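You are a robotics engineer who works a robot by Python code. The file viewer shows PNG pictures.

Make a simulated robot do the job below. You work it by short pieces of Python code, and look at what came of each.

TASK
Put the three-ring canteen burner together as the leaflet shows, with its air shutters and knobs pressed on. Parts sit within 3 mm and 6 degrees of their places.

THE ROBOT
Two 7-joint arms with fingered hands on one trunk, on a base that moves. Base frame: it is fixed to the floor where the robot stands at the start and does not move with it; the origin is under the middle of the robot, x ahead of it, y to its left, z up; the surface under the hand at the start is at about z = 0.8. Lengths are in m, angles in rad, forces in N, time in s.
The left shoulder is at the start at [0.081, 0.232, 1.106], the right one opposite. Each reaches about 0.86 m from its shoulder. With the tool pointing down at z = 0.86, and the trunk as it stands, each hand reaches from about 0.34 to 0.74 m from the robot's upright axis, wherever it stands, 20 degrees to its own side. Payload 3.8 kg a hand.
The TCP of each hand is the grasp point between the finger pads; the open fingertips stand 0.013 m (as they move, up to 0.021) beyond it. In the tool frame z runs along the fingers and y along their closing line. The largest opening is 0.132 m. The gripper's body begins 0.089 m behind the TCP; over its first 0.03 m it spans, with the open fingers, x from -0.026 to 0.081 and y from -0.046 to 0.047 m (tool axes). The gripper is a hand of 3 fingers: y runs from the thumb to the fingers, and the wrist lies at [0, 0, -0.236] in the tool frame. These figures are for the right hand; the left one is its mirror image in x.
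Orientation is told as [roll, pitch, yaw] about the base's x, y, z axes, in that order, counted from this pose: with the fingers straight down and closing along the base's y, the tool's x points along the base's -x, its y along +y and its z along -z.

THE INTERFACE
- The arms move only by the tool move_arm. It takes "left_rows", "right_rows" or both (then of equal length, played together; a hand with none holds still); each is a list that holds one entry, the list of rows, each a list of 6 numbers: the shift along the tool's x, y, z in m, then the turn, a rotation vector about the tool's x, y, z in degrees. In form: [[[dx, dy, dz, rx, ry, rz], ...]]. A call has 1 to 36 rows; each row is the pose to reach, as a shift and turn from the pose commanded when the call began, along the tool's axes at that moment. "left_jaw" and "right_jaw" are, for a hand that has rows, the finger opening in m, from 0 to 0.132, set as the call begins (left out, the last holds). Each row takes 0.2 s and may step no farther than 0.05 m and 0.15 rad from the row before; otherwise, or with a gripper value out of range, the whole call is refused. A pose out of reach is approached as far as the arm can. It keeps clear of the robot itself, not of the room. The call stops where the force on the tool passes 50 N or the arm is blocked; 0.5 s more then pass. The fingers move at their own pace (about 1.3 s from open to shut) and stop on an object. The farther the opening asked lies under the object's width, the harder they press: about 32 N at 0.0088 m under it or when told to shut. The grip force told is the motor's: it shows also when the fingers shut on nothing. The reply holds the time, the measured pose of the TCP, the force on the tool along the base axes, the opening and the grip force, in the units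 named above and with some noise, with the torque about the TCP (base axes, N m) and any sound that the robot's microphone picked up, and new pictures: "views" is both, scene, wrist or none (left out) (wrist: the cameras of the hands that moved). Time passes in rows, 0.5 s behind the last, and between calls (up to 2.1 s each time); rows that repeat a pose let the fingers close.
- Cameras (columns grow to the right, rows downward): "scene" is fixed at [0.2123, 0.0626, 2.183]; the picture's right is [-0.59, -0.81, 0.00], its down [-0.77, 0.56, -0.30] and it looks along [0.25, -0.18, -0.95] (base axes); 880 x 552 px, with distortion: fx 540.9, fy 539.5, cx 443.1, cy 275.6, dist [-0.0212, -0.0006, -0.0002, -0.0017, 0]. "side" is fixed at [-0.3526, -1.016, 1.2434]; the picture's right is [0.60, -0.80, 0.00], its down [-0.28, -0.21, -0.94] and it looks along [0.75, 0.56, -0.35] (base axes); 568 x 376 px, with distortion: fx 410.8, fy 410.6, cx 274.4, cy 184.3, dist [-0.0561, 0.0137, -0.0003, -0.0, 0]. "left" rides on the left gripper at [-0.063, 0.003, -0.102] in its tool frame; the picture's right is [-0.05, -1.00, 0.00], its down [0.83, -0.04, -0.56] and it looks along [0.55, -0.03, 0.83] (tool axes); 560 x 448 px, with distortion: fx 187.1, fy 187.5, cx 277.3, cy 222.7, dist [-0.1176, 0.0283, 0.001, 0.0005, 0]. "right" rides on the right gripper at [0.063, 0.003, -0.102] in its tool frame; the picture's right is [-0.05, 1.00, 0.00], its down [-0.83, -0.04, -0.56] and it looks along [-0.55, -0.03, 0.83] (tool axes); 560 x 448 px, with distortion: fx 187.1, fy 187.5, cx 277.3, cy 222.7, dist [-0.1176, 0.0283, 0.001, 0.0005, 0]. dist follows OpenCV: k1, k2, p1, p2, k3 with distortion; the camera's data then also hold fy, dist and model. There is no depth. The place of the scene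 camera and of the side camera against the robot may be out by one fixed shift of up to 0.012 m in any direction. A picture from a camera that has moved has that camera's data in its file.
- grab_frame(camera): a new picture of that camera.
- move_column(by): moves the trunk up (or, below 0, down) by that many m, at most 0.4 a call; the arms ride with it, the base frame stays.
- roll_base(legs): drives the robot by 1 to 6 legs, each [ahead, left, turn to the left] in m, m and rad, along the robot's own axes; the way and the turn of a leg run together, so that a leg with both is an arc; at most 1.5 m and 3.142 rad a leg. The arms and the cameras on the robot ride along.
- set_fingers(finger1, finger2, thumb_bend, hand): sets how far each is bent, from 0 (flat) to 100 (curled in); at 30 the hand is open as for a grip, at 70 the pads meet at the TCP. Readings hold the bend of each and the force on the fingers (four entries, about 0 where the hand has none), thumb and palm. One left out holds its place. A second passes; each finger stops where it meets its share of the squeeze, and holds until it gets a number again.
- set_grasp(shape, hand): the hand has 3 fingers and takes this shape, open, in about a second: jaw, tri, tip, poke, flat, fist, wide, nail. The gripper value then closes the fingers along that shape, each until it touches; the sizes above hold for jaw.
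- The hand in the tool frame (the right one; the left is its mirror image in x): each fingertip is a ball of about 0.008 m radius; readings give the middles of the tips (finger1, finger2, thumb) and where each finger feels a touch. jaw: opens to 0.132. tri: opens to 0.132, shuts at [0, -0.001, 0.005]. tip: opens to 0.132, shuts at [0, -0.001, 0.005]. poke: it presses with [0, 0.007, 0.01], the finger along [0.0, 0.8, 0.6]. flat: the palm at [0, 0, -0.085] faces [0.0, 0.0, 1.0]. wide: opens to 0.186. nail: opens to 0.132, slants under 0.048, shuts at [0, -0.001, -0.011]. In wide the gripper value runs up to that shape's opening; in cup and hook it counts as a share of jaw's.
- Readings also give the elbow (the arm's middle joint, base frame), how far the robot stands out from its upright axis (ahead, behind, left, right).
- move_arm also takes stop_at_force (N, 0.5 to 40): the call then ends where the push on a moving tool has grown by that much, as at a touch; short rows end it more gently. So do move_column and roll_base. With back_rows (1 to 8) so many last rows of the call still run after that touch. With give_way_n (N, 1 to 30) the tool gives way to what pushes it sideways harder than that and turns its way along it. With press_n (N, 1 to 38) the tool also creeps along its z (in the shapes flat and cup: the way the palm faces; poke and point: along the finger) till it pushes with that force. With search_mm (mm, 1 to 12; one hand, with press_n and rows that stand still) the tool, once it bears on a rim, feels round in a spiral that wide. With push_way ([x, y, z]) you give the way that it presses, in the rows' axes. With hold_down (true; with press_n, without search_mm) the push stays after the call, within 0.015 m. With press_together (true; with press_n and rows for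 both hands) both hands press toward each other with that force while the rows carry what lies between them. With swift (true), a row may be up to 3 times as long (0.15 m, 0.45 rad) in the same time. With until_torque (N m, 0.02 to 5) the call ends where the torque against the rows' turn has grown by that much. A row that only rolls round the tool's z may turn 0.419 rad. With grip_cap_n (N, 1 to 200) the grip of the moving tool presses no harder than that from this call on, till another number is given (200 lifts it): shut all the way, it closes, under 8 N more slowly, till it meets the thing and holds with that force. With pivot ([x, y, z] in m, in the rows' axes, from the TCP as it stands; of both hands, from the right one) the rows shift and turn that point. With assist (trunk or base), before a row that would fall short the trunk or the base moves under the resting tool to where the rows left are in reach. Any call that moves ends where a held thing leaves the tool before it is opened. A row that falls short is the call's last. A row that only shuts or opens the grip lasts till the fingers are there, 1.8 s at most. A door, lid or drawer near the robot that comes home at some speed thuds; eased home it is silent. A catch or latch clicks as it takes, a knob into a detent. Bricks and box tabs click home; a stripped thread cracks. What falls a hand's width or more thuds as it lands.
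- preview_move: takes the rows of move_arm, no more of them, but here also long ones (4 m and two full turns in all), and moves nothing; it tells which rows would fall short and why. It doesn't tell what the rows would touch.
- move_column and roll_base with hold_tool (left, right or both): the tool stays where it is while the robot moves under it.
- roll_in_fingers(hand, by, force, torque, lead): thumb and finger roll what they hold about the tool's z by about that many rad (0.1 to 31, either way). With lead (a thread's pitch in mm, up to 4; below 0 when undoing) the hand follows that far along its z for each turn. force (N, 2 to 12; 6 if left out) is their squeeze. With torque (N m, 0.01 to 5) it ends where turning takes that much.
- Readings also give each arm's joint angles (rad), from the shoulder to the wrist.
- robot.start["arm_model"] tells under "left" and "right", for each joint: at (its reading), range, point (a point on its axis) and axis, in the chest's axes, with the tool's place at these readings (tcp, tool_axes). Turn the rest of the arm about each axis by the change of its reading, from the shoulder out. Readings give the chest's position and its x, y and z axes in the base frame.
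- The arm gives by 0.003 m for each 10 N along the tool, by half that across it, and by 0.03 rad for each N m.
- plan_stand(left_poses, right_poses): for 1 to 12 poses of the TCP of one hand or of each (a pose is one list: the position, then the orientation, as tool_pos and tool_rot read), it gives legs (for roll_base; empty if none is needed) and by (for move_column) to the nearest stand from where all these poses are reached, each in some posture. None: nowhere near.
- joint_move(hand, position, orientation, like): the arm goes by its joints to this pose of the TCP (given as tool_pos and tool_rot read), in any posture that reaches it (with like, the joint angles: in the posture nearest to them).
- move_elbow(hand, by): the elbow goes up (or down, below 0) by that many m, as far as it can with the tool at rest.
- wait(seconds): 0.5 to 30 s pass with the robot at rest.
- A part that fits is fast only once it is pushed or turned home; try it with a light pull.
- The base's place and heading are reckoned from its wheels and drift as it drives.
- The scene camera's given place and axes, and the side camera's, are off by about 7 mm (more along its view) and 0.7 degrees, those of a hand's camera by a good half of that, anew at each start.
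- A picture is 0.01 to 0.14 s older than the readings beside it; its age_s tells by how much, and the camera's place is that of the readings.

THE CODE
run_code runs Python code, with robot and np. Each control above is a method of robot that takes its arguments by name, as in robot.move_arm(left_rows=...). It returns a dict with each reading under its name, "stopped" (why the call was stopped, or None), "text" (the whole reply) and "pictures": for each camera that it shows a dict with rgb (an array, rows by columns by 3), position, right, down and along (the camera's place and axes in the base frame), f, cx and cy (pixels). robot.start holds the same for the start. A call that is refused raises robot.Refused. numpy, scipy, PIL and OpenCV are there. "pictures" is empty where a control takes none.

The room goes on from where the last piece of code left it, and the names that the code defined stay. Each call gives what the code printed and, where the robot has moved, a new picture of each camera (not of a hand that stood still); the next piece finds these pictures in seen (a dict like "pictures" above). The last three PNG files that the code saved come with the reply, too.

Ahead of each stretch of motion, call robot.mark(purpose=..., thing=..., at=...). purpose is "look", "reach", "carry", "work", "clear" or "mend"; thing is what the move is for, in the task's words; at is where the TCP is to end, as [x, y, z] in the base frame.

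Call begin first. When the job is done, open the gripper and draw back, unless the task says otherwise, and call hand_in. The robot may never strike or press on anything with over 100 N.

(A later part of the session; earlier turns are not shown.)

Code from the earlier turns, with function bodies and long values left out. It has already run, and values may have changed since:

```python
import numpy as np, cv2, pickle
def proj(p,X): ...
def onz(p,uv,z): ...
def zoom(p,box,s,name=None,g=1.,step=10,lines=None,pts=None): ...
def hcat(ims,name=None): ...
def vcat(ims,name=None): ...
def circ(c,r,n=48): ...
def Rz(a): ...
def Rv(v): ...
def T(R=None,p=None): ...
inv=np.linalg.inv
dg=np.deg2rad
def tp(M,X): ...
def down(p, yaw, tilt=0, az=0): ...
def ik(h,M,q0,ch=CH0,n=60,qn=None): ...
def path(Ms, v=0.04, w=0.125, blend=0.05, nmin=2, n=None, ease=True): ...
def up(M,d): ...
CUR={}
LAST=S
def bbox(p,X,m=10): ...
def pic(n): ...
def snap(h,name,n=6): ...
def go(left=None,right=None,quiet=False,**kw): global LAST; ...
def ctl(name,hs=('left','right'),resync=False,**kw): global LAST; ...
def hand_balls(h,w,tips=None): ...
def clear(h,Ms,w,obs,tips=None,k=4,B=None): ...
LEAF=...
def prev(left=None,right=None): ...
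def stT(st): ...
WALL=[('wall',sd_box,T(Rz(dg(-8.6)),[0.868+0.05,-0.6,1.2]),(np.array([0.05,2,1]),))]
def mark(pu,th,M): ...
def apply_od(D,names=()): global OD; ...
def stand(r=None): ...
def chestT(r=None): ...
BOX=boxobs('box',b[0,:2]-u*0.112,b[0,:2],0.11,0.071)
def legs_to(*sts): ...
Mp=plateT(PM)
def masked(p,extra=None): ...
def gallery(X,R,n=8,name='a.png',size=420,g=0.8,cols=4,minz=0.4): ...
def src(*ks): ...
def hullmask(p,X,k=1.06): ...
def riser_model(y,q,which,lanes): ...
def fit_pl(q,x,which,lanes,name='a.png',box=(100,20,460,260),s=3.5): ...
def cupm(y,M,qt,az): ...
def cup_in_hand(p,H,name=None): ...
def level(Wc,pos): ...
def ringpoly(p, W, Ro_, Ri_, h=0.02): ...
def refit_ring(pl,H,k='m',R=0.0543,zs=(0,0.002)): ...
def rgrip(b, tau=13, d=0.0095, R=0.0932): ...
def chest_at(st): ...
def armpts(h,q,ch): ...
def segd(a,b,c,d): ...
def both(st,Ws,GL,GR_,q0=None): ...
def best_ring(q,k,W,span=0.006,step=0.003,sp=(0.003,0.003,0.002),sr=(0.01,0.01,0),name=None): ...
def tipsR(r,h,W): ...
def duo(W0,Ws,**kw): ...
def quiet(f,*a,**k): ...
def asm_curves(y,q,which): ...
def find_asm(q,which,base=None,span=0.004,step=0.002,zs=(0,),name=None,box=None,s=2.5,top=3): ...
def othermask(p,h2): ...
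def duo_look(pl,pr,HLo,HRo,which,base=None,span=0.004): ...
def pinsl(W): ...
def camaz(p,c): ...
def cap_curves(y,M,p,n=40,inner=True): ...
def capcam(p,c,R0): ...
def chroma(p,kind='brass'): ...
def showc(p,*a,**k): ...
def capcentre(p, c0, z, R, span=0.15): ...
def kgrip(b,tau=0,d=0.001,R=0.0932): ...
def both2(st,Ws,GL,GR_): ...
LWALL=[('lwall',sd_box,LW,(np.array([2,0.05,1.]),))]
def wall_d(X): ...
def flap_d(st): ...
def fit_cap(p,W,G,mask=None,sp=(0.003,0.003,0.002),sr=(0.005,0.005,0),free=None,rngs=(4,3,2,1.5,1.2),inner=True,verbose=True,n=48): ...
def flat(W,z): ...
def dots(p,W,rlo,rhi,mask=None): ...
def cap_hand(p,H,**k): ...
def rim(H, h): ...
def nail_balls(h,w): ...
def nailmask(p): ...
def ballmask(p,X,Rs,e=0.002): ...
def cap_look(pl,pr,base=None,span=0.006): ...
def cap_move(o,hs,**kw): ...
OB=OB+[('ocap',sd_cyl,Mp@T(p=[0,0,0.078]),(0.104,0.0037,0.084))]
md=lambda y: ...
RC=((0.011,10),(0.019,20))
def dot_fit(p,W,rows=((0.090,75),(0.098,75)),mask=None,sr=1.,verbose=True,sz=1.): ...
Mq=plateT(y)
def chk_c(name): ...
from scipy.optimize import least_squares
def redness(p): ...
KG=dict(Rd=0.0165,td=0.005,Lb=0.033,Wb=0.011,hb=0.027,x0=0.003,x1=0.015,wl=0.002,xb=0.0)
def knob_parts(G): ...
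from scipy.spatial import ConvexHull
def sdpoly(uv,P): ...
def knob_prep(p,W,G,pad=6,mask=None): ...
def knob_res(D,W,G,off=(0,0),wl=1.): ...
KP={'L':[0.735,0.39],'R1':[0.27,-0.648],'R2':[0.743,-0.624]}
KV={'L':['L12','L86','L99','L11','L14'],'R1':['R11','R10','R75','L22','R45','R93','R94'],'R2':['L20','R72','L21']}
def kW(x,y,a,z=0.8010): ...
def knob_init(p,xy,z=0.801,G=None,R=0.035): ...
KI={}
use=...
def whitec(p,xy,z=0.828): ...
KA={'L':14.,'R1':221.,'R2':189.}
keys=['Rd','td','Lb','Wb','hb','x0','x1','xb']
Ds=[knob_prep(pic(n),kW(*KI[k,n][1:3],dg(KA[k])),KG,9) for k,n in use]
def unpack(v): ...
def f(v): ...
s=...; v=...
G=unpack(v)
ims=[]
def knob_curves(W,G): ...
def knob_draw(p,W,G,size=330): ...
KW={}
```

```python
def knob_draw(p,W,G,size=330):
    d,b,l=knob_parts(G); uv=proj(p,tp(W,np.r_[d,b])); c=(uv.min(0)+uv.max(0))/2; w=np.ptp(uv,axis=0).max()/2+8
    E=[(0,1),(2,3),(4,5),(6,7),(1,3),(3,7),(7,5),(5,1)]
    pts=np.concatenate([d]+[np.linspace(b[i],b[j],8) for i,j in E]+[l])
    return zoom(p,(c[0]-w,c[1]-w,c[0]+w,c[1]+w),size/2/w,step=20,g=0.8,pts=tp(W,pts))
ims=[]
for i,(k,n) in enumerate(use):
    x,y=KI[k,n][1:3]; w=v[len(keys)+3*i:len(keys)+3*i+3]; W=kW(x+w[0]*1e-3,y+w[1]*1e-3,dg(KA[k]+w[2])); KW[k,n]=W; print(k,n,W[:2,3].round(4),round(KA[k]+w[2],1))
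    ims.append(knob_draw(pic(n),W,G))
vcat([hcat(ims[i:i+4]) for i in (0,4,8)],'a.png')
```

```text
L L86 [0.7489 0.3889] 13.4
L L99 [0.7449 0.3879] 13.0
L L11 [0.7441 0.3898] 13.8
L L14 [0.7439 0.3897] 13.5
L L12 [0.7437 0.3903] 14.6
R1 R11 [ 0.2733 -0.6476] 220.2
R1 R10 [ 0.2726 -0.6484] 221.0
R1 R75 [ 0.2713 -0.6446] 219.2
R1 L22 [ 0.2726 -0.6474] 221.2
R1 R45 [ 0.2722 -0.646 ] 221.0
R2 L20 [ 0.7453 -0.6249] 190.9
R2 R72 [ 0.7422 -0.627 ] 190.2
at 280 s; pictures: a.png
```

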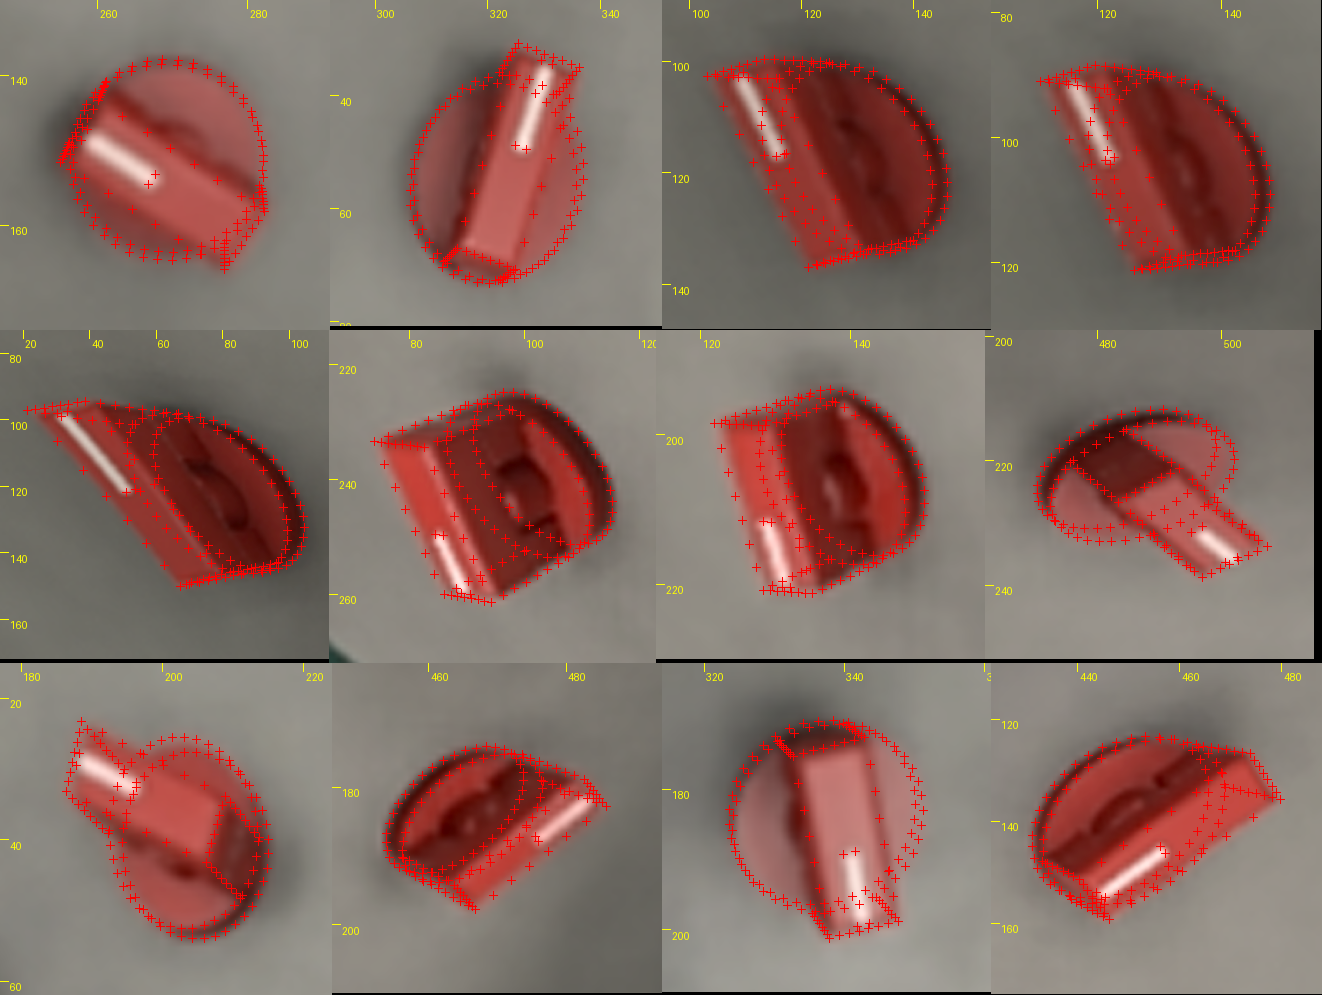

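```python
KG=dict(Rd=0.0160,td=0.0048,Lb=0.0305,Wb=0.011,hb=0.020,x0=0.0025,x1=0.0145,wl=0.002,xb=0.0)
KN={'L':kW(0.744,0.389,dg(13.6)),'R1':kW(0.2725,-0.647,dg(220.6)),'R2':kW(0.744,-0.626,dg(190.5))}
gallery(np.array([0.63,-0.09,0.84]),0.11,6,'a.png',size=620,cols=3,g=0.7)
```

```text
at 280 s; pictures: a.png
```

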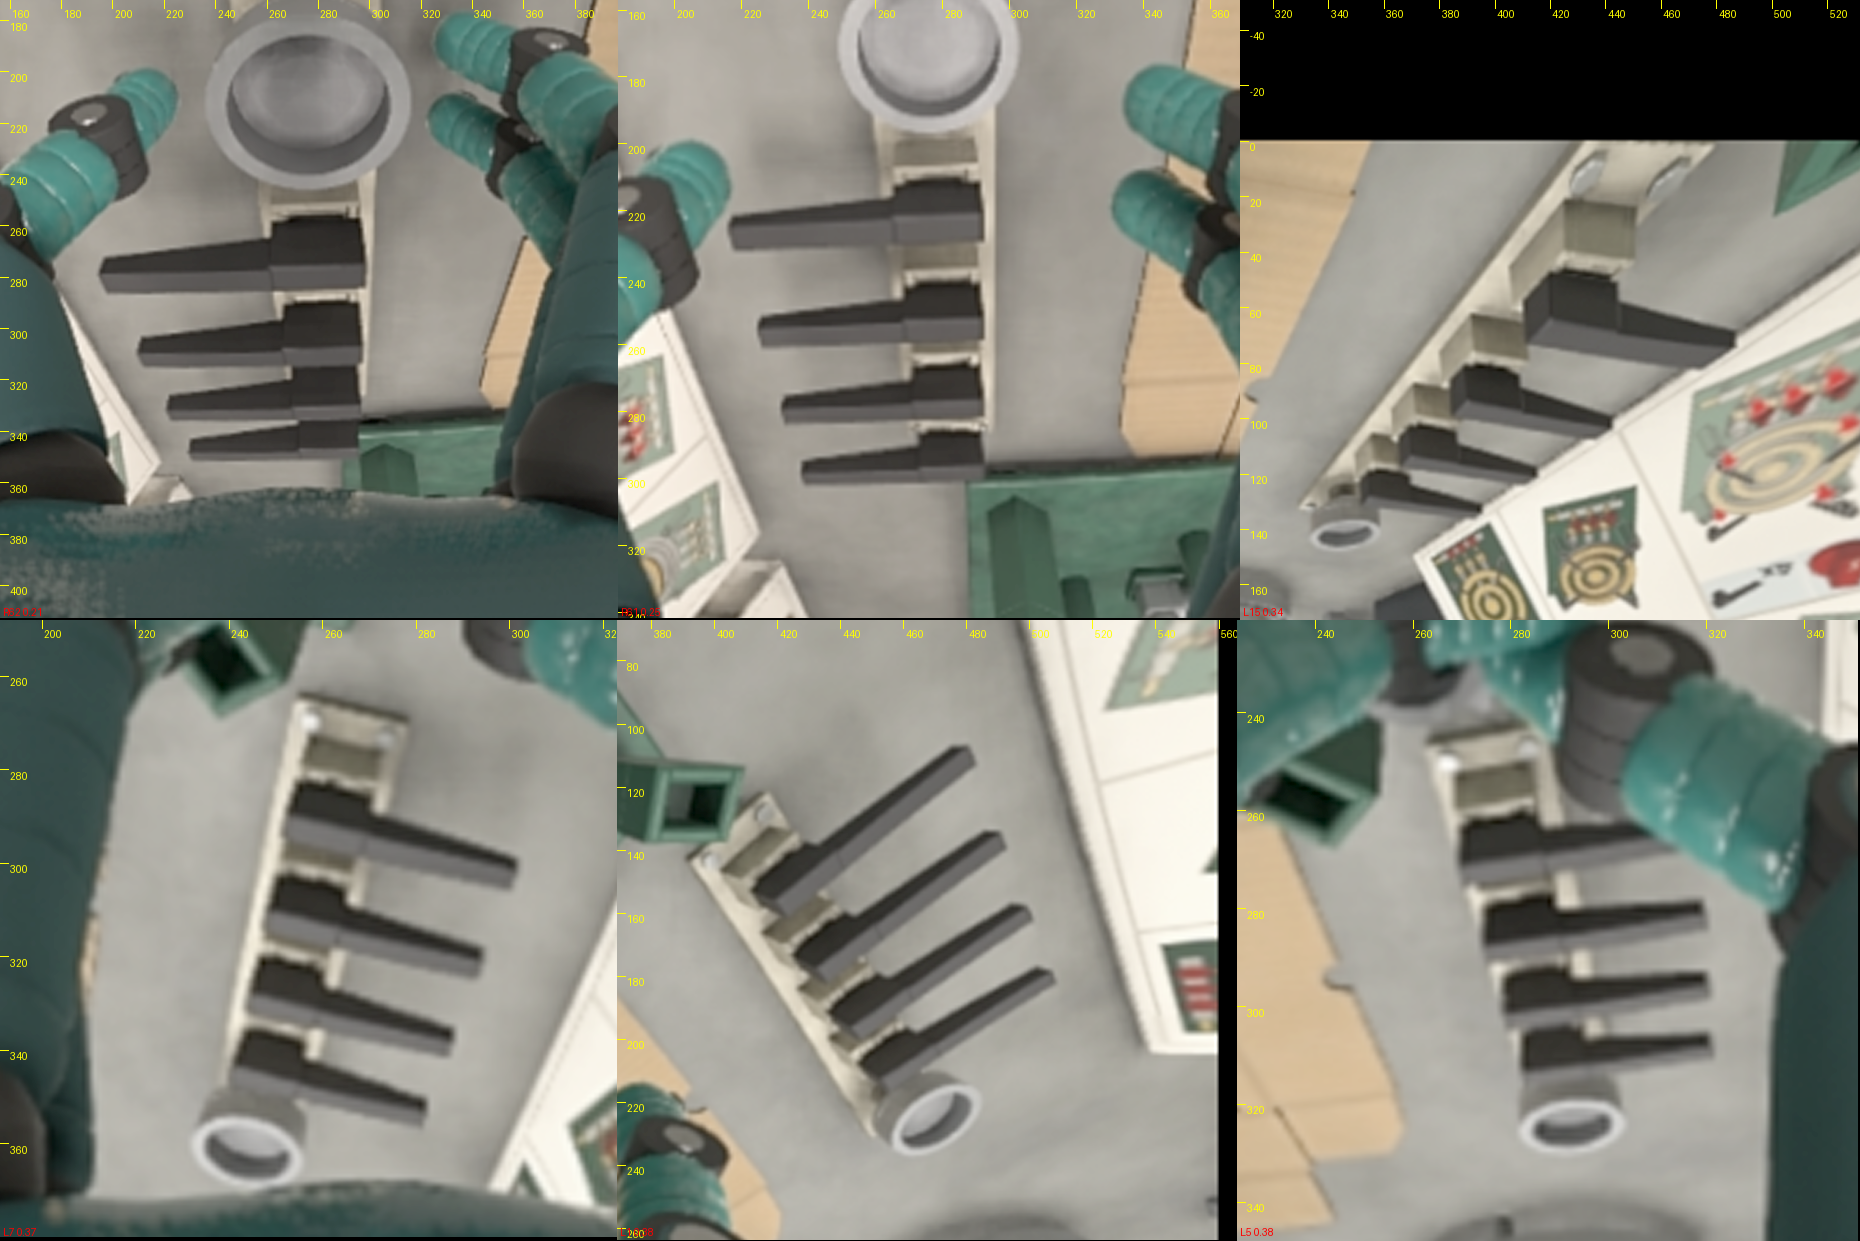

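```python
hcat([zoom(pic('R62'),(185,240,315,360),7,g=0.55),zoom(pic('L15'),(340,10,500,140),6,g=0.55)],'a.png')
ims=[]
for n in ['R69','L81','R98','R101']:
    p_=pic(n); b=np.array(bbox(p_,np.array([[x,y,z] for x in (0.59,0.70) for y in (-0.18,0.0) for z in (0.8,0.89)]),5)); print(n,b,p_['position'].round(3))
    if n in('R69','L81'): ims.append(zoom(p_,b,800/max(b[2]-b[0],b[3]-b[1]),g=0.55))
hcat(ims,'b.png')
```

```text
R69 [-664.7388 -222.7279  226.9422  268.4759] [ 0.496 -0.1    1.019]
L81 [-362891.5744 -170429.5566     179.8147     131.7969] [ 0.553 -0.226  1.054]
R98 [-2.0704e+18 -1.6856e+18  1.0247e+02  1.4144e+02] [0.493 0.132 1.008]
R101 [-1.9508e+18 -1.5070e+18  7.7652e+01  1.4267e+02] [0.492 0.133 0.989]
at 280 s; pictures: a.png, b.png
```

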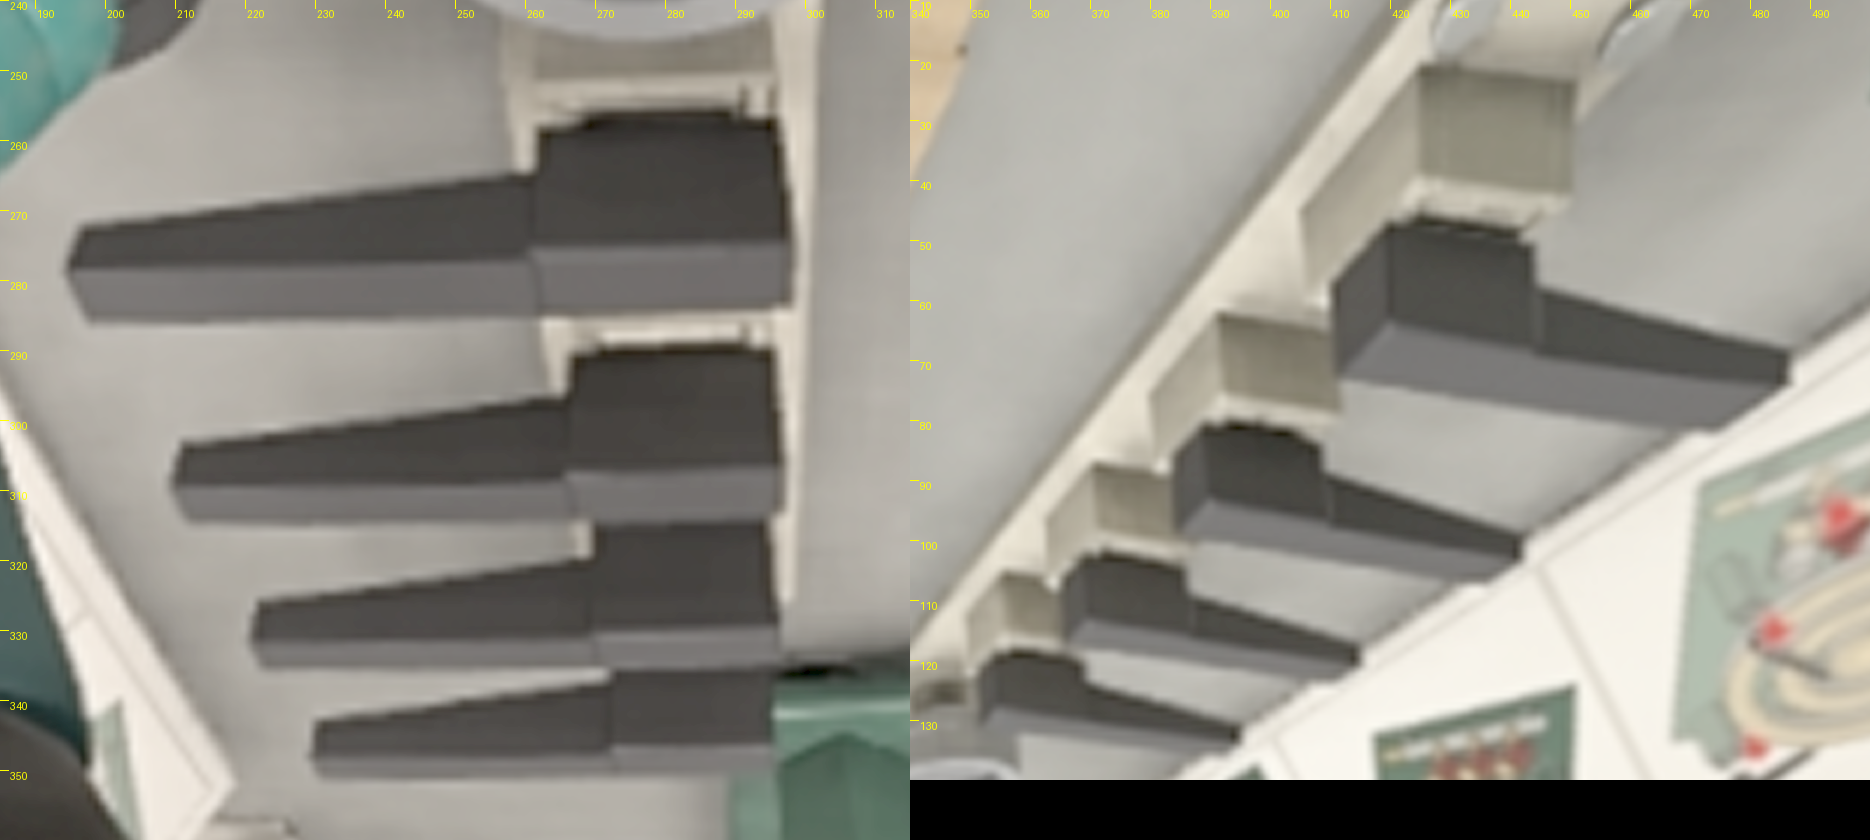

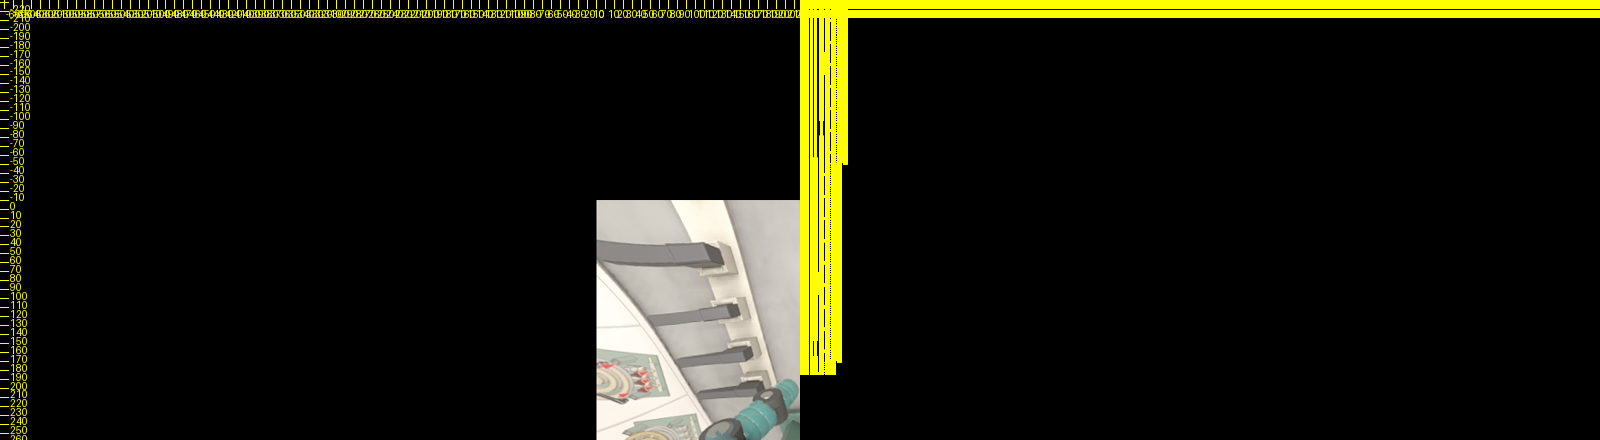

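```python
obs={'R62':[(0,'tt-',194.6,278.3),(0,'tt+',197.6,286.0),(0,'tb-',196.3,272.3),(0,'ht-b',297.8,274.3),(0,'ht+b',298,283.5),(0,'ht-f',260.6,275.7),(0,'hb-f',261.8,258.3),(0,'hb-b',295.8,256.8),(0,'rb-',261,264.8),
 (1,'tt-',209.4,309.3),(1,'tt+',211.4,314.4),(1,'tb-',210.8,303.3),(1,'ht-b',296.6,306.3),(1,'hb-b',295.2,289.0),(1,'hb-f',266.5,290.2),(2,'tt-',220.7,331.4),(2,'tb-',221.8,326.2),(2,'ht-b',296,329.2),(3,'tt-',229.2,348.1),(3,'tb-',230,343.2),(3,'ht-b',295.2,346.5)],
 'L15':[(3,'ht+b',419.8,63.3),(3,'ht-b',411,72.7),(3,'hb+b',419.6,47.5),(3,'hb-b',410.5,58.3),(3,'ht+f',444,68.5),(3,'hb+f',443.8,50.5),(3,'rb+',444.2,57.7),(3,'tb+',486.5,69),(3,'tt+',486.7,74.3),(3,'tt-',474,82),(2,'ht+b',390.6,93.2),(2,'tt+',442,103),(2,'tb+',442,99),(1,'ht+b',371.6,112.5),(1,'tt+',415,120.7),(0,'ht+b',358.3,127.8),(0,'tt+',395,133.8),
 (3,'st+b',425,39.8),(3,'st+f',450.3,42.5),(3,'sb+b',425,20.8),(3,'st-b',405.5,58.5),(3,'sb-b',405,45)]}
g0=dict(x=0.607,y=-0.16,z=0.86,a=-0.12,pitch=0.045,hl=0.028,hw=0.014,hh=0.026,L=0.068,aw=0.012,rh=0.018,th=0.008,sl=0.028,sw=0.023,st=-0.028,sb=-0.054,dx=0,dy=0,dz=0,da=0,ar=0)
def spt(g,c):
    s=1 if '+' in c else -1
    if c[0]=='t': return [g['L'],s*g['aw']/2,0 if c[1]=='t' else -g['th']]
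    if c[0]=='r': return [g['hl']/2,s*g['aw']/2,-g['rh']]
    e=1 if c[-1]=='f' else -1
    if c[0]=='h': return [e*g['hl']/2,s*g['hw']/2,0 if c[1]=='t' else -g['hh']]
    return [e*g['sl']/2,s*g['sw']/2,g['st'] if c[1]=='t' else g['sb']]
ks=list(g0)
def f(v):
    g={k:g0[k]+v[i]*1e-3 for i,k in enumerate(ks)}; o=[]
    for n,L in obs.items():
        M=kW(g['x'],g['y'],g['a'],g['z'])
        if n=='L15': M=kW(g['x']+g['dx'],g['y']+g['dy'],g['a']+g['da'],g['z']+g['dz'])
        for i,c,u_,v_ in L: o+=list(proj(pic(n),tp(M,np.array([spt(g,c)])+[0,i*g['pitch'],0]))[0]-[u_-0.5,v_-0.5])
    return np.r_[o,g['dx']/0.006,g['dy']/0.006,g['dz']/0.002,g['da']/0.02,g['ar']]
s=least_squares(f,np.zeros(len(ks))); gS={k:g0[k]+s.x[i]*1e-3 for i,k in enumerate(ks)}; print({k:round(x,4) for k,x in gS.items()}); print(np.abs(s.fun).max(),s.fun.std())
```

```text
{'x': np.float64(0.6141), 'y': np.float64(-0.1578), 'z': np.float64(0.8491), 'a': np.float64(-0.1566), 'pitch': np.float64(0.0445), 'hl': np.float64(0.0286), 'hw': np.float64(0.0117), 'hh': np.float64(0.0186), 'L': np.float64(0.0669), 'aw': np.float64(0.0097), 'rh': np.float64(0.0122), 'th': np.float64(0.0057), 'sl': np.float64(0.0295), 'sw': np.float64(0.0224), 'st': np.float64(-0.0214), 'sb': np.float64(-0.0398), 'dx': np.float64(0.0017), 'dy': np.float64(0.0023), 'dz': np.float64(-0.0012), 'da': np.float64(0.0116), 'ar': np.float64(0.0)}
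2.464731756245328 0.49154981333651515
at 280 s; pictures: none, as the robot has not moved
```

```python
def shoulders(st):
    ch=chest_at(st); return {h:armpts(h,np.array(LAST[h+'_joint angles']),ch)[0] for h in('left','right')}
a=armpts('right',np.array(LAST['right_joint angles']),chestT()); print(np.round(a,3), np.linalg.norm(a[1]-a[0]),np.linalg.norm(a[2]-a[1]))
print(shoulders([0,0,0]))
S0=shoulders([0,0,0])
def shd(st,h,X):
    s=tp(stT(st),S0[h][None])[0]; return np.linalg.norm(np.array(X)+[0,0,0.236]-s)
Q={k:tp(Mp,np.array([[0.125*np.cos(dg(a_)),0.125*np.sin(dg(a_)),0.12]]))[0] for k,a_ in dict(q1=-45,q2=45,q3=-135,q4=135).items()}
res=[]
for x in np.arange(-0.08,0.1,0.01):
  for y in np.arange(0.0,0.26,0.02):
    for th in np.arange(-20,16,2.5):
        st=[x,y,th]
        if flap_d(st)<0.017: continue
        d=[shd(st,'right',[0.2725,-0.647,0.822]),shd(st,'left',[0.744,0.389,0.822]),shd(st,'right',[0.625,-0.158,0.86]),shd(st,'right',Q['q2']),shd(st,'left',[0.63,-0.026,0.86]),shd(st,'right',[0.532,0.18,0.92]),shd(st,'right',Q['q4'])]
        res.append((max(d[0],d[1],d[2],min(d[3],d[4])),max(d[0],d[2],d[5]),max(d[1],d[2],d[3]),st,np.round(d,3),round(flap_d(st),3)))
for j in range(3):
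    res.sort(key=lambda t:t[j]); print(j)
    for t in res[:4]: print(np.round(t[3],3),t[4],t[5])
```

```text
[[ 0.103 -0.031  1.12 ]
 [ 0.419 -0.1    1.111]
 [ 0.53   0.178  1.122]
 [ 0.531  0.179  0.885]] 0.323762745057145 0.2991248171697992
{'left': array([0.0758, 0.2341, 1.1245]), 'right': array([ 0.0754, -0.236 ,  1.1202])}
0
[  0.03   0.16 -17.5 ] [0.612 0.576 0.599 0.694 0.599 0.569 0.567] 0.018
[  0.01   0.14 -15.  ] [0.598 0.605 0.606 0.712 0.613 0.587 0.586] 0.02
[  0.02   0.16 -17.5 ] [0.616 0.586 0.609 0.703 0.607 0.578 0.574] 0.026
[  0.01   0.14 -17.5 ] [0.602 0.597 0.617 0.722 0.602 0.596 0.595] 0.022
1
[-0.03  0.08 12.5 ] [0.546 0.756 0.531 0.666 0.728 0.54  0.554] 0.022
[-0.04  0.06 15.  ] [0.533 0.779 0.532 0.675 0.737 0.549 0.565] 0.025
[-0.03  0.08 15.  ] [0.549 0.767 0.522 0.655 0.737 0.529 0.544] 0.021
[-0.04  0.08 12.5 ] [0.55  0.766 0.541 0.674 0.736 0.548 0.561] 0.032
2
[ 0.09  0.24 -7.5 ] [0.661 0.557 0.515 0.564 0.654 0.44  0.435] 0.033
[ 0.09  0.24 -5.  ] [0.661 0.567 0.506 0.554 0.664 0.429 0.425] 0.03
[ 0.08  0.24 -7.5 ] [0.663 0.567 0.525 0.573 0.661 0.449 0.442] 0.038
[  0.09   0.24 -10.  ] [0.661 0.547 0.525 0.574 0.644 0.45  0.444] 0.037
at 280 s; pictures: none, as the robot has not moved
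```

```python
for w in (0.01,0.025,0.128):
    B=hand_balls('right',w); print(w,B.shape); print(B[np.abs(B[:,0]-0.012)<1e-4][::2].round(4).tolist())
SB=[0.05,-0.55,-27]
Dm=stT(stand())@inv(stT(SB))   # maps poses at stand SB to equivalent poses at the present stand
for psi in (0,30,60,90,120,150):
    G=down([0.275,-0.7715,0.815],psi)
    q,e,_=ik('right',G,np.array(LAST['right_joint angles']),chest_at(SB),n=200)
    Ms=path([CUR['right'],up(CUR['right'],0.05),Dm@up(G,0.12),Dm@G],v=0.15,w=0.4) if False else [up(CUR['right'],0.05),Dm@up(G,0.12),Dm@G]
    print(psi,np.round(q,2),round(e*1e3,1), prev(right=Ms)[:200] if False else '')
    t=prev(right=Ms)
```

```text
0.01 (61, 4)
[[0.012, 0.013, 0.0049, 0.008], [0.012, 0.0198, -0.0013, 0.0087], [0.012, 0.0265, -0.0075, 0.0094], [0.012, 0.0299, -0.0106, 0.0098], [0.012, 0.0358, -0.0242, 0.0107], [0.012, 0.0417, -0.0378, 0.0116], [0.012, 0.0447, -0.0446, 0.012], [0.012, 0.038, -0.0635, 0.0124], [0.012, 0.0313, -0.0825, 0.0128]]
0.025 (61, 4)
[[0.012, 0.0205, 0.0052, 0.008], [0.012, 0.0266, -0.0015, 0.0087], [0.012, 0.0327, -0.0082, 0.0094], [0.012, 0.0358, -0.0115, 0.0098], [0.012, 0.0404, -0.0251, 0.0107], [0.012, 0.045, -0.0387, 0.0116], [0.012, 0.0473, -0.0455, 0.012], [0.012, 0.0396, -0.0641, 0.0124], [0.012, 0.0319, -0.0827, 0.0128]]
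0.128 (61, 4)
[[0.012, 0.072, 0.0046, 0.008], [0.012, 0.0705, -0.0043, 0.0087], [0.012, 0.0689, -0.0133, 0.0094], [0.012, 0.0682, -0.0177, 0.0098], [0.012, 0.0638, -0.0306, 0.0107], [0.012, 0.0595, -0.0434, 0.0116], [0.012, 0.0574, -0.0498, 0.012], [0.012, 0.0456, -0.0667, 0.0124], [0.012, 0.0339, -0.0836, 0.0128]]
0 [ 1.56  0.91 -1.29  2.42 -1.82  1.57  2.95] 0.0 
every row is in reach
30 [ 1.57  0.91 -1.3   2.42 -1.82  1.56  2.42] 0.0 
every row is in reach
60 [ 1.58  0.91 -1.31  2.42 -1.81  1.55  1.9 ] 0.0 
every row is in reach
90 [ 1.59  0.91 -1.32  2.42 -1.81  1.54  1.38] 0.0 
every row is in reach
120 [ 1.6   0.92 -1.34  2.42 -1.81  1.53  0.86] 0.0 
every row is in reach
150 [ 1.62  0.92 -1.35  2.42 -1.81  1.52  0.34] 0.0 
every row is in reach
at 280 s; pictures: scene, side
```

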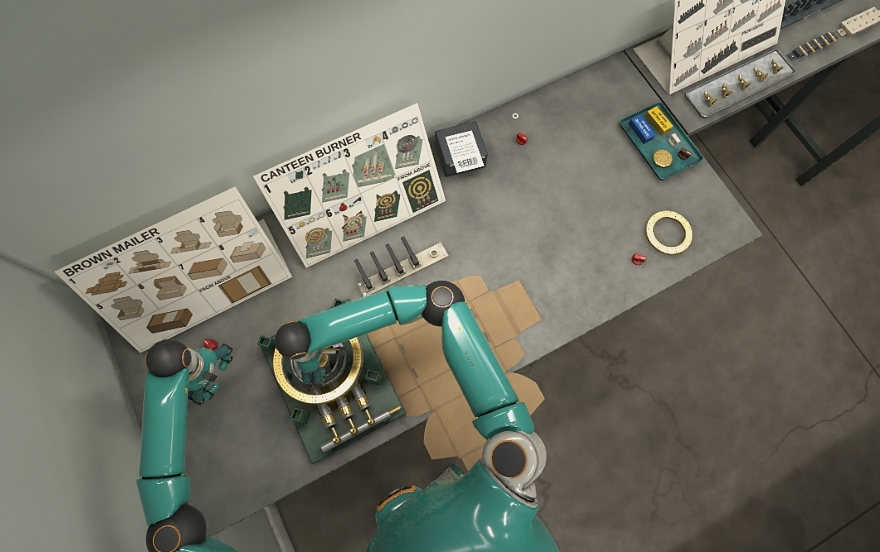

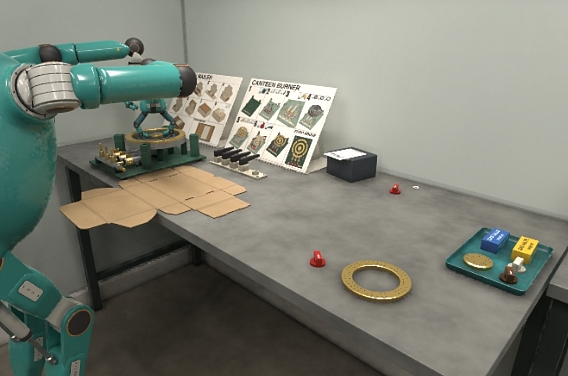

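```python
M0=CUR['right']
s0=M0@T(p=[0,-0.0005,0])
rows=[up(s0,0.001),up(s0,0.004),up(s0,0.009),up(s0,0.017),up(s0,0.030),up(s0,0.048),up(s0,0.064),up(s0,0.070)]
mark('clear','centre brass cap',rows[-1])
r=go(right=rows)
p=snap('right','R102'); m=nailmask(p)
Wc=dot_fit(p,Mq@T(p=[0,0,0.0817]),RC,m,sr=0.3,sz=0.3); Wo=dot_fit(p,Mq@T(p=[0,0,0.0817]),mask=m)
print(Wc[:3,3].round(4),Wo[:3,3].round(4))
def drive_path(sts,n=12):
    a=stand(); out=[]
    for leg in legs_to(*sts):
        A=stT(a)
        for t in np.linspace(0,1,n):
            th=leg[2]*t; d=np.array(leg[:2])*t
            if abs(th)>1e-6: d=np.array([[np.sin(th),-(1-np.cos(th))],[1-np.cos(th),np.sin(th)]])/th@d
            M=A@T(Rz(th),[d[0],d[1],0]); out.append([M[0,3],M[1,3],np.degrees(np.arctan2(M[1,0],M[0,0]))])
        a=out[-1]
    return out
def drive_check(sts,obs,w=0.132):
    P=drive_path(sts); print('flap',min(flap_d(s) for s in P))
    for h in('left','right'):
        Ms=[stT(s)@inv(stT(stand()))@CUR[h] for s in P]; print(h,clear(h,Ms,w,obs),Ms[-1][:3,3].round(3))
sts=[[-0.055,0.06,5],[-0.055,-0.22,-4],SB]
drive_check(sts,OB+LEAF+BOX+WALL+LWALL)
print([ (round(s[1],2),flap_d(s)) for s in drive_path(sts,5)])
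```

```text
t=281.8 stopped: None
  right pos [0.5503, 0.1764, 0.9557] rot [-0.003, -0.006, 0.963] F [0.0, 0.6, -0.2] M [0.01, -0.06, 0.0] w 0.0482 g 0.0
     q [1.873, 0.843, -1.133, 1.574, -1.515, 1.716, 1.897] elbow [0.4387, -0.102, 1.1443] ff [0.0, 0.0, 0.1, 0.0, 0.0, 0.0]
  > right joints allow a turn about the tool's z of: [1.047, -4.887]
     meas [0.5318 0.1798 0.9558] minus goal [ 0.25 -0.8   0.06  0.08  0.   -0.15] 
dots 30 median px 0.06
dots 115 median px 0.07
[0.5312 0.1811 0.8969] [0.5309 0.1821 0.8971]
flap 0.015
left [('ocap', 39.2), ('q1', 39.9), ('q2', 39.9), ('cup', 46.0)] [ 0.663 -0.753  0.95 ]
right [('ocap', 44.7), ('q3', 45.4), ('q1', 49.9), ('out', 51.9)] [ 0.483 -0.865  0.956]
[(np.float64(0.19), 0.037), (np.float64(0.16), 0.032), (np.float64(0.13), 0.033), (np.float64(0.09), 0.039), (np.float64(0.06), 0.049), (np.float64(0.06), 0.049), (np.float64(-0.01), 0.032), (np.float64(-0.08), 0.018), (np.float64(-0.15), 0.017), (np.float64(-0.22), 0.036), (np.float64(-0.22), 0.036), (np.float64(-0.3), 0.036), (np.float64(-0.38), 0.076), (np.float64(-0.46), 0.143), (np.float64(-0.55), 0.222)]
at 282 s; pictures: scene, right, side
```

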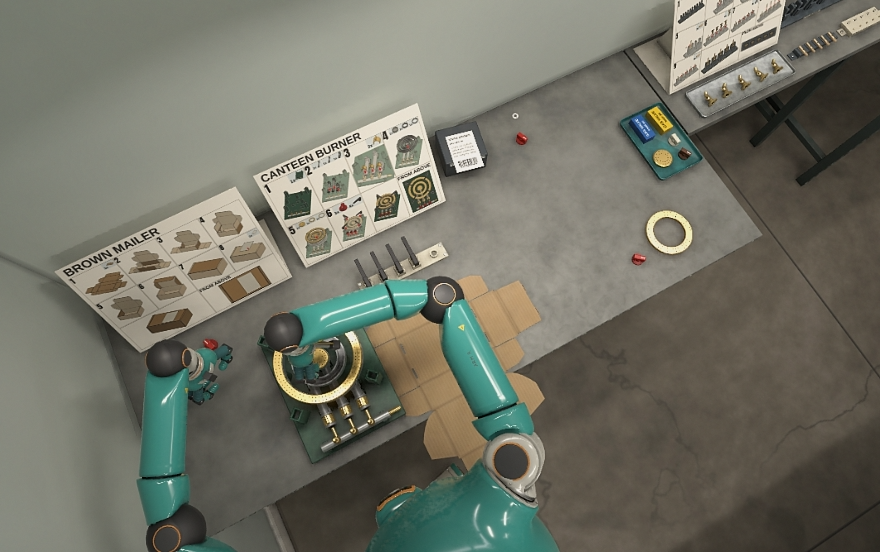

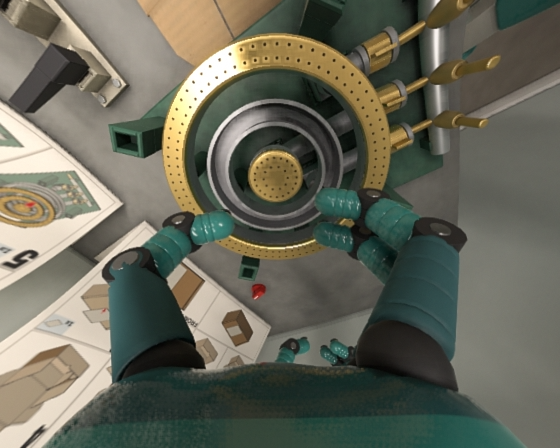

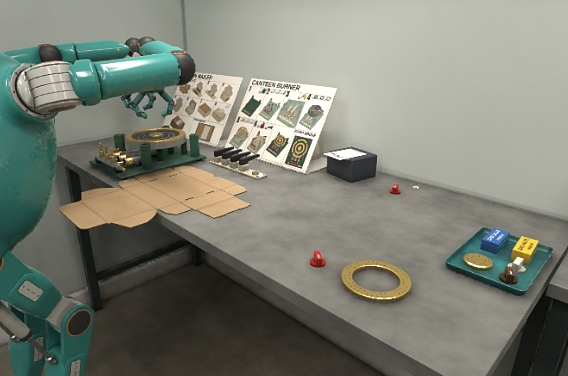

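```python
sts=[[-0.062,0.03,4],[-0.062,-0.22,-4],SB]
drive_check(sts,LEAF+BOX+WALL+LWALL)
mark('reach','middle brass cap',down([0.275,-0.7715,0.815],20))
r=ctl('set_grasp',hs=('right',),shape='jaw',hand='right')
mark('reach','red knob',down([0.744,-0.626,0.822],10.5))
r=ctl('set_grasp',hs=('left',),shape='jaw',hand='left')
print(r['right_fingertips'],r['left_fingertips'])
mark('reach','middle brass cap',down([0.275,-0.7715,0.815],20))
r=ctl('roll_base',resync=True,legs=legs_to(*sts))
print(stand())
p=snap('right','R103'); q=snap('left','L101')
```

```text
flap 0.023
left [('box', 86.9), ('wall', 93.6), ('leaf', 103.6), ('lwall', 198.9)] [ 0.663 -0.753  0.95 ]
right [('box', 211.0), ('leaf', 221.4), ('wall', 286.8), ('lwall', 424.3)] [ 0.483 -0.865  0.956]
t=282.7 stopped: None
  right pos [0.5502, 0.1765, 0.9555] rot [-0.002, -0.004, 0.964] F [0.3, -0.2, 0.4] M [0.01, 0.02, 0.02] w 0.1293 g 0.0
     q [1.873, 0.843, -1.133, 1.574, -1.515, 1.716, 1.897] elbow [0.4413, -0.1009, 1.1461] ff [0.1, 0.0, 0.0, 0.0, 0.0, 0.1]
     meas right [0.5317 0.18   0.9556] minus cur [ 0.18 -0.65 -0.21  0.04  0.05 -0.11]
t=283.6 stopped: None
  left pos [0.6335, 0.3704, 0.9498] rot [0.005, 0.002, 0.439] F [-0.1, -0.7, 0.1] M [0.02, 0.05, 0.03] w 0.1248 g 0.0
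     q [1.993, 0.632, -1.297, 0.916, -1.496, 1.655, -0.55] elbow [0.3693, 0.5104, 1.1595] ff [0.0, 0.0, 0.1, 0.1, 0.0, 0.0]
     meas left [0.615  0.374  0.9495] minus cur [-0.03 -0.95 -0.53  0.23  0.13 -0.09]
[[0.0121, 0.0742, 0.0051], [-0.012, 0.0742, 0.0055], [0.0, -0.0747, 0.0047]] [[-0.0118, 0.07, 0.0055], [0.0119, 0.0695, 0.006], [0.0004, -0.0736, 0.0045]]
t=290.9 stopped: None
  left pos [0.6723, -0.7784, 0.9503] rot [0.004, 0.001, -0.208] F [0.4, 0.1, 0.4] M [-0.01, 0.01, -0.02] w 0.1305 g 0.0
     q [1.993, 0.632, -1.297, 0.916, -1.496, 1.656, -0.552] elbow [0.5452, -0.5116, 1.1589] ff [0.0, 0.1, 0.0, 0.1, 0.0, 0.0]
  right pos [0.4893, -0.8841, 0.9562] rot [-0.004, -0.007, 0.321] F [-0.3, 0.4, -0.5] M [0.01, 0.0, -0.02] w 0.1317 g 0.0
     q [1.873, 0.843, -1.133, 1.578, -1.515, 1.714, 1.899] elbow [0.2338, -1.0395, 1.1455] ff [0.0, 0.1, 0.1, 0.1, 0.0, 0.0]
     meas left [ 0.6496 -0.7744  0.9503] minus cur [   34.62 -1149.41     0.25     0.25     0.07   -37.1 ]
     meas right [ 0.4651 -0.8797  0.956 ] minus cur [  -66.43 -1060.29     0.23     0.09    -0.07   -36.94]
[  0.0509  -0.5514 -29.2129]
at 291 s; pictures: scene, right, left, side
```

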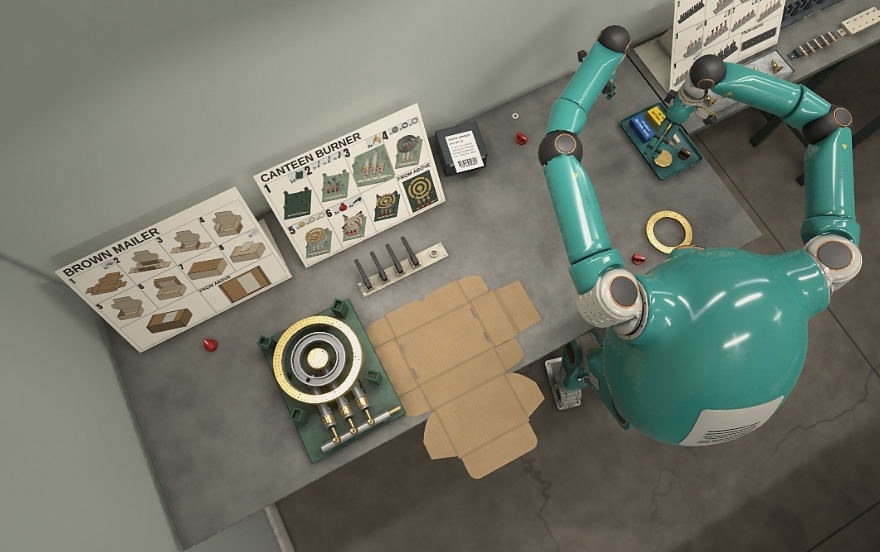

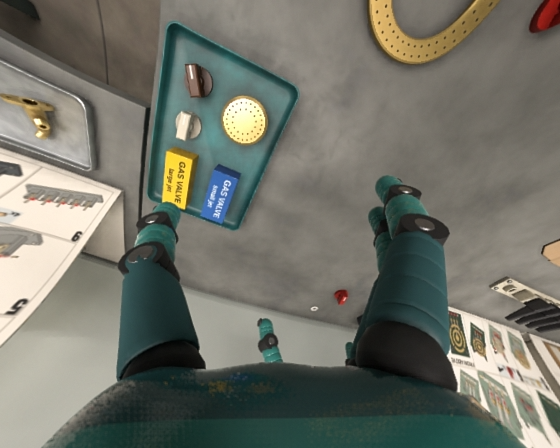

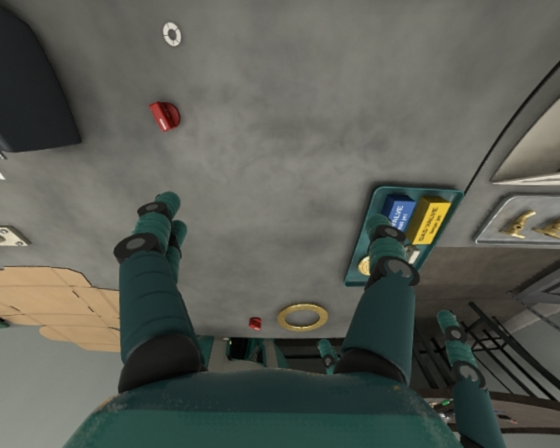

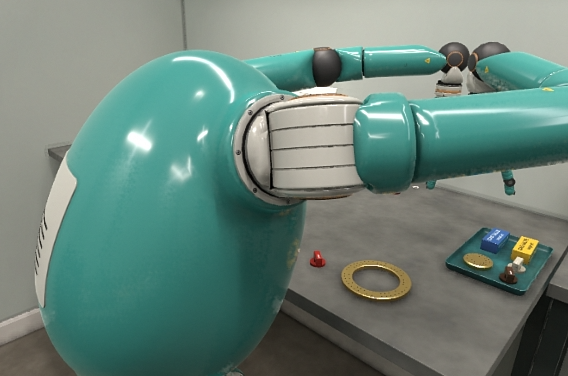

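```python
def knob_fit(p,W,free=(0,1,5),mask=None,pad=7,sig=None,its=2):
    for it in range(its):
        D=knob_prep(p,W,KG,pad,mask)
        def full(v):
            x=np.zeros(6); x[list(free)]=v; return W@T(Rv(dg(x[3:])),x[:3]*1e-3)
        s=least_squares(lambda v:np.r_[knob_res(D,full(v),KG),(v/np.array(sig) if sig is not None else [])],np.zeros(len(free)),loss='soft_l1',f_scale=0.3,max_nfev=25)
        W=full(s.x)
    return W,s.cost
def yawof(W): return np.degrees(np.arctan2(W[1,0],W[0,0]))
q=pic('L101')
uv=proj(q,KN['R2'][:3,3]+[0,0,0.01]); print(uv)
c=onz(q,(165,115),0.812); print(c)
W,cost=knob_fit(q,kW(c[0],c[1],dg(190.5))); print(W[:3,3].round(4),yawof(W),cost); WK2=W
p=pic('R103')
D=dots(p,kW(0.2735,-0.7715,0,0.8117),0.044,0.064,masked(p)['mask']); print(len(D)); 
hcat([knob_draw(q,W,KG,500),zoom(p,(350,0,520,90),5,pts=tp(kW(0.2735,-0.7715,0,0.8117),np.r_[circ(np.zeros(3),0.064),circ(np.zeros(3),0.044)]))],'a.png')
```

```text
[143.5878 113.161 ]
[ 0.7359 -0.6525  0.812 ]
[ 0.7353 -0.6493  0.801 ] -171.25089165896765 2.411408659355552
22
at 291 s; pictures: a.png
```

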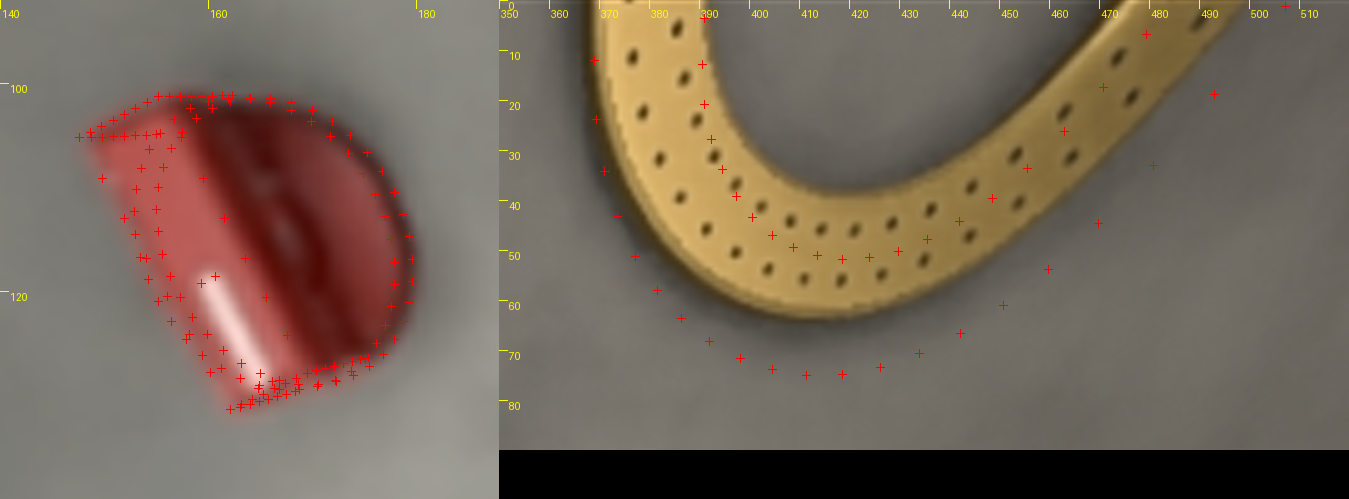

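```python
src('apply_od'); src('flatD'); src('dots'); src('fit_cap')
D=dots(p,kW(0.262,-0.775,0,0.8117),0.040,0.068,masked(p)['mask']); print(D.round(4))
```

```text
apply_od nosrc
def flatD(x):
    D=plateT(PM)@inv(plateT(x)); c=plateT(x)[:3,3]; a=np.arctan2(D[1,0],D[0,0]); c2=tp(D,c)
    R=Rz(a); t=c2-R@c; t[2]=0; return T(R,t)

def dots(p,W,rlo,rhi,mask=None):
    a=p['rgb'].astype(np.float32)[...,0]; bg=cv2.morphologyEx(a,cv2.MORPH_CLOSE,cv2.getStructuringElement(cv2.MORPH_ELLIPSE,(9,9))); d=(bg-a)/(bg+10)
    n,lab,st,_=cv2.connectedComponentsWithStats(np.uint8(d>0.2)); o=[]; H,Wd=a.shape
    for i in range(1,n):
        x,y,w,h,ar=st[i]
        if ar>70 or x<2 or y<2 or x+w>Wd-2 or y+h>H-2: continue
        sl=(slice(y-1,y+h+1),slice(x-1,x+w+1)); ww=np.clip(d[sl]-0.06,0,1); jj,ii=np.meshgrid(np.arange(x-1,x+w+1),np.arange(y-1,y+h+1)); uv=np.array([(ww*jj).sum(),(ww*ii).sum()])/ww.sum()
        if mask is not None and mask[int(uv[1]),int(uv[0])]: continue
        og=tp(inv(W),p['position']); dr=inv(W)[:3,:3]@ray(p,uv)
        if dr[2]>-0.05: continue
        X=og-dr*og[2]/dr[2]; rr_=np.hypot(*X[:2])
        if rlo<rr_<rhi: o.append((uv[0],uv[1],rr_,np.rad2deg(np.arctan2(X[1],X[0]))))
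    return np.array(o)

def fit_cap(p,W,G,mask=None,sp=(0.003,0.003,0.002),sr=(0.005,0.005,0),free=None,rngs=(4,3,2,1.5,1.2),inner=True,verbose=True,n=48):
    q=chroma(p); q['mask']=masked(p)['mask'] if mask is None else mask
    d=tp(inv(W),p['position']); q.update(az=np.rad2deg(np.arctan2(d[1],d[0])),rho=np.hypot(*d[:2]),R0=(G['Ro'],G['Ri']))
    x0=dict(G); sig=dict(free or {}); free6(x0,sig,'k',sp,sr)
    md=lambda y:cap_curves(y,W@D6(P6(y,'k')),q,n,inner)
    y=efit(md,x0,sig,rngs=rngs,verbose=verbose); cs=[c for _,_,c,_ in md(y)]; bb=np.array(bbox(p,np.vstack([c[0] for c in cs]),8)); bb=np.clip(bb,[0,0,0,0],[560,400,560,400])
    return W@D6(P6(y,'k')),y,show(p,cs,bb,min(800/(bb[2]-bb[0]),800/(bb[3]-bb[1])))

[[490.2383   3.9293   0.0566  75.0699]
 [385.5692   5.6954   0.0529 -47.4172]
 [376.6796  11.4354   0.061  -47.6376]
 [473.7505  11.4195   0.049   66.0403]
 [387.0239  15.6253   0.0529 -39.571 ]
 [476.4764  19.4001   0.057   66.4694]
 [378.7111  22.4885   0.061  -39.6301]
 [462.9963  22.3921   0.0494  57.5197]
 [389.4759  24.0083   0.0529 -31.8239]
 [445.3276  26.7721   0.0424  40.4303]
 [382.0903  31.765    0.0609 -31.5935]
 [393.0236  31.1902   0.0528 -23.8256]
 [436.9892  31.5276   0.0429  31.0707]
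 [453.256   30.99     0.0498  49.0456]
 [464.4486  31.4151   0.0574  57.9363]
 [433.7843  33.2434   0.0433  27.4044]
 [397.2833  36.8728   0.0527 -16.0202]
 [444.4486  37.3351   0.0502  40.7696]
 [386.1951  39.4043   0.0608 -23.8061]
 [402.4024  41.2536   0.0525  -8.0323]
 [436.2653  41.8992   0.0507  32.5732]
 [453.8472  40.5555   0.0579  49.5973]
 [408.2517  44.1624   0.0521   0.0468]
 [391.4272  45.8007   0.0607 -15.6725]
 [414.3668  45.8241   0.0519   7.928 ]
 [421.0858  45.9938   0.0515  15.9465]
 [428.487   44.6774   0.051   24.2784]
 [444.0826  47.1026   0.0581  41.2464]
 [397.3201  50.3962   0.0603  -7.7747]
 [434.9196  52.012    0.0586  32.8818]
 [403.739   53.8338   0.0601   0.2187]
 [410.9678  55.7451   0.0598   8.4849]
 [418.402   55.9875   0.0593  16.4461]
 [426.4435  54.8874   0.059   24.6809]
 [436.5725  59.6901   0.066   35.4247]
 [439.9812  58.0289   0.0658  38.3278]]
at 291 s; pictures: none, as the robot has not moved
```

```python
RM=((0.050,44),(0.058,44))
Wm=dot_fit(p,kW(0.2637,-0.7775,0,0.8117),RM,sr=0.1,sz=0.3); print(Wm[:3,3].round(4),Wm[:3,2].round(3))
A=np.array([WK2[:2,3],Wm[:2,3]]); Bw=np.array([[0.744,-0.626],[0.2735,-0.7715]])
da=np.arctan2(*(Bw[0]-Bw[1])[::-1])-np.arctan2(*(A[0]-A[1])[::-1]); print(np.degrees(da),np.linalg.norm(A[0]-A[1]),np.linalg.norm(Bw[0]-Bw[1]))
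R_=Rz(da); t=np.r_[Bw.mean(0),0]-R_@np.r_[A.mean(0),0]; Dk=T(R_,t)
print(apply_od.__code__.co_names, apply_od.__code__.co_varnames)
```

```text
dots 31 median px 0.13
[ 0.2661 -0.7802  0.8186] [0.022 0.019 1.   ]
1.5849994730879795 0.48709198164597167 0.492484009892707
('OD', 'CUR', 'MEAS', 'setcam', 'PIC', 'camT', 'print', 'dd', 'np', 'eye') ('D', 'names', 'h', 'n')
at 291 s; pictures: none, as the robot has not moved
```

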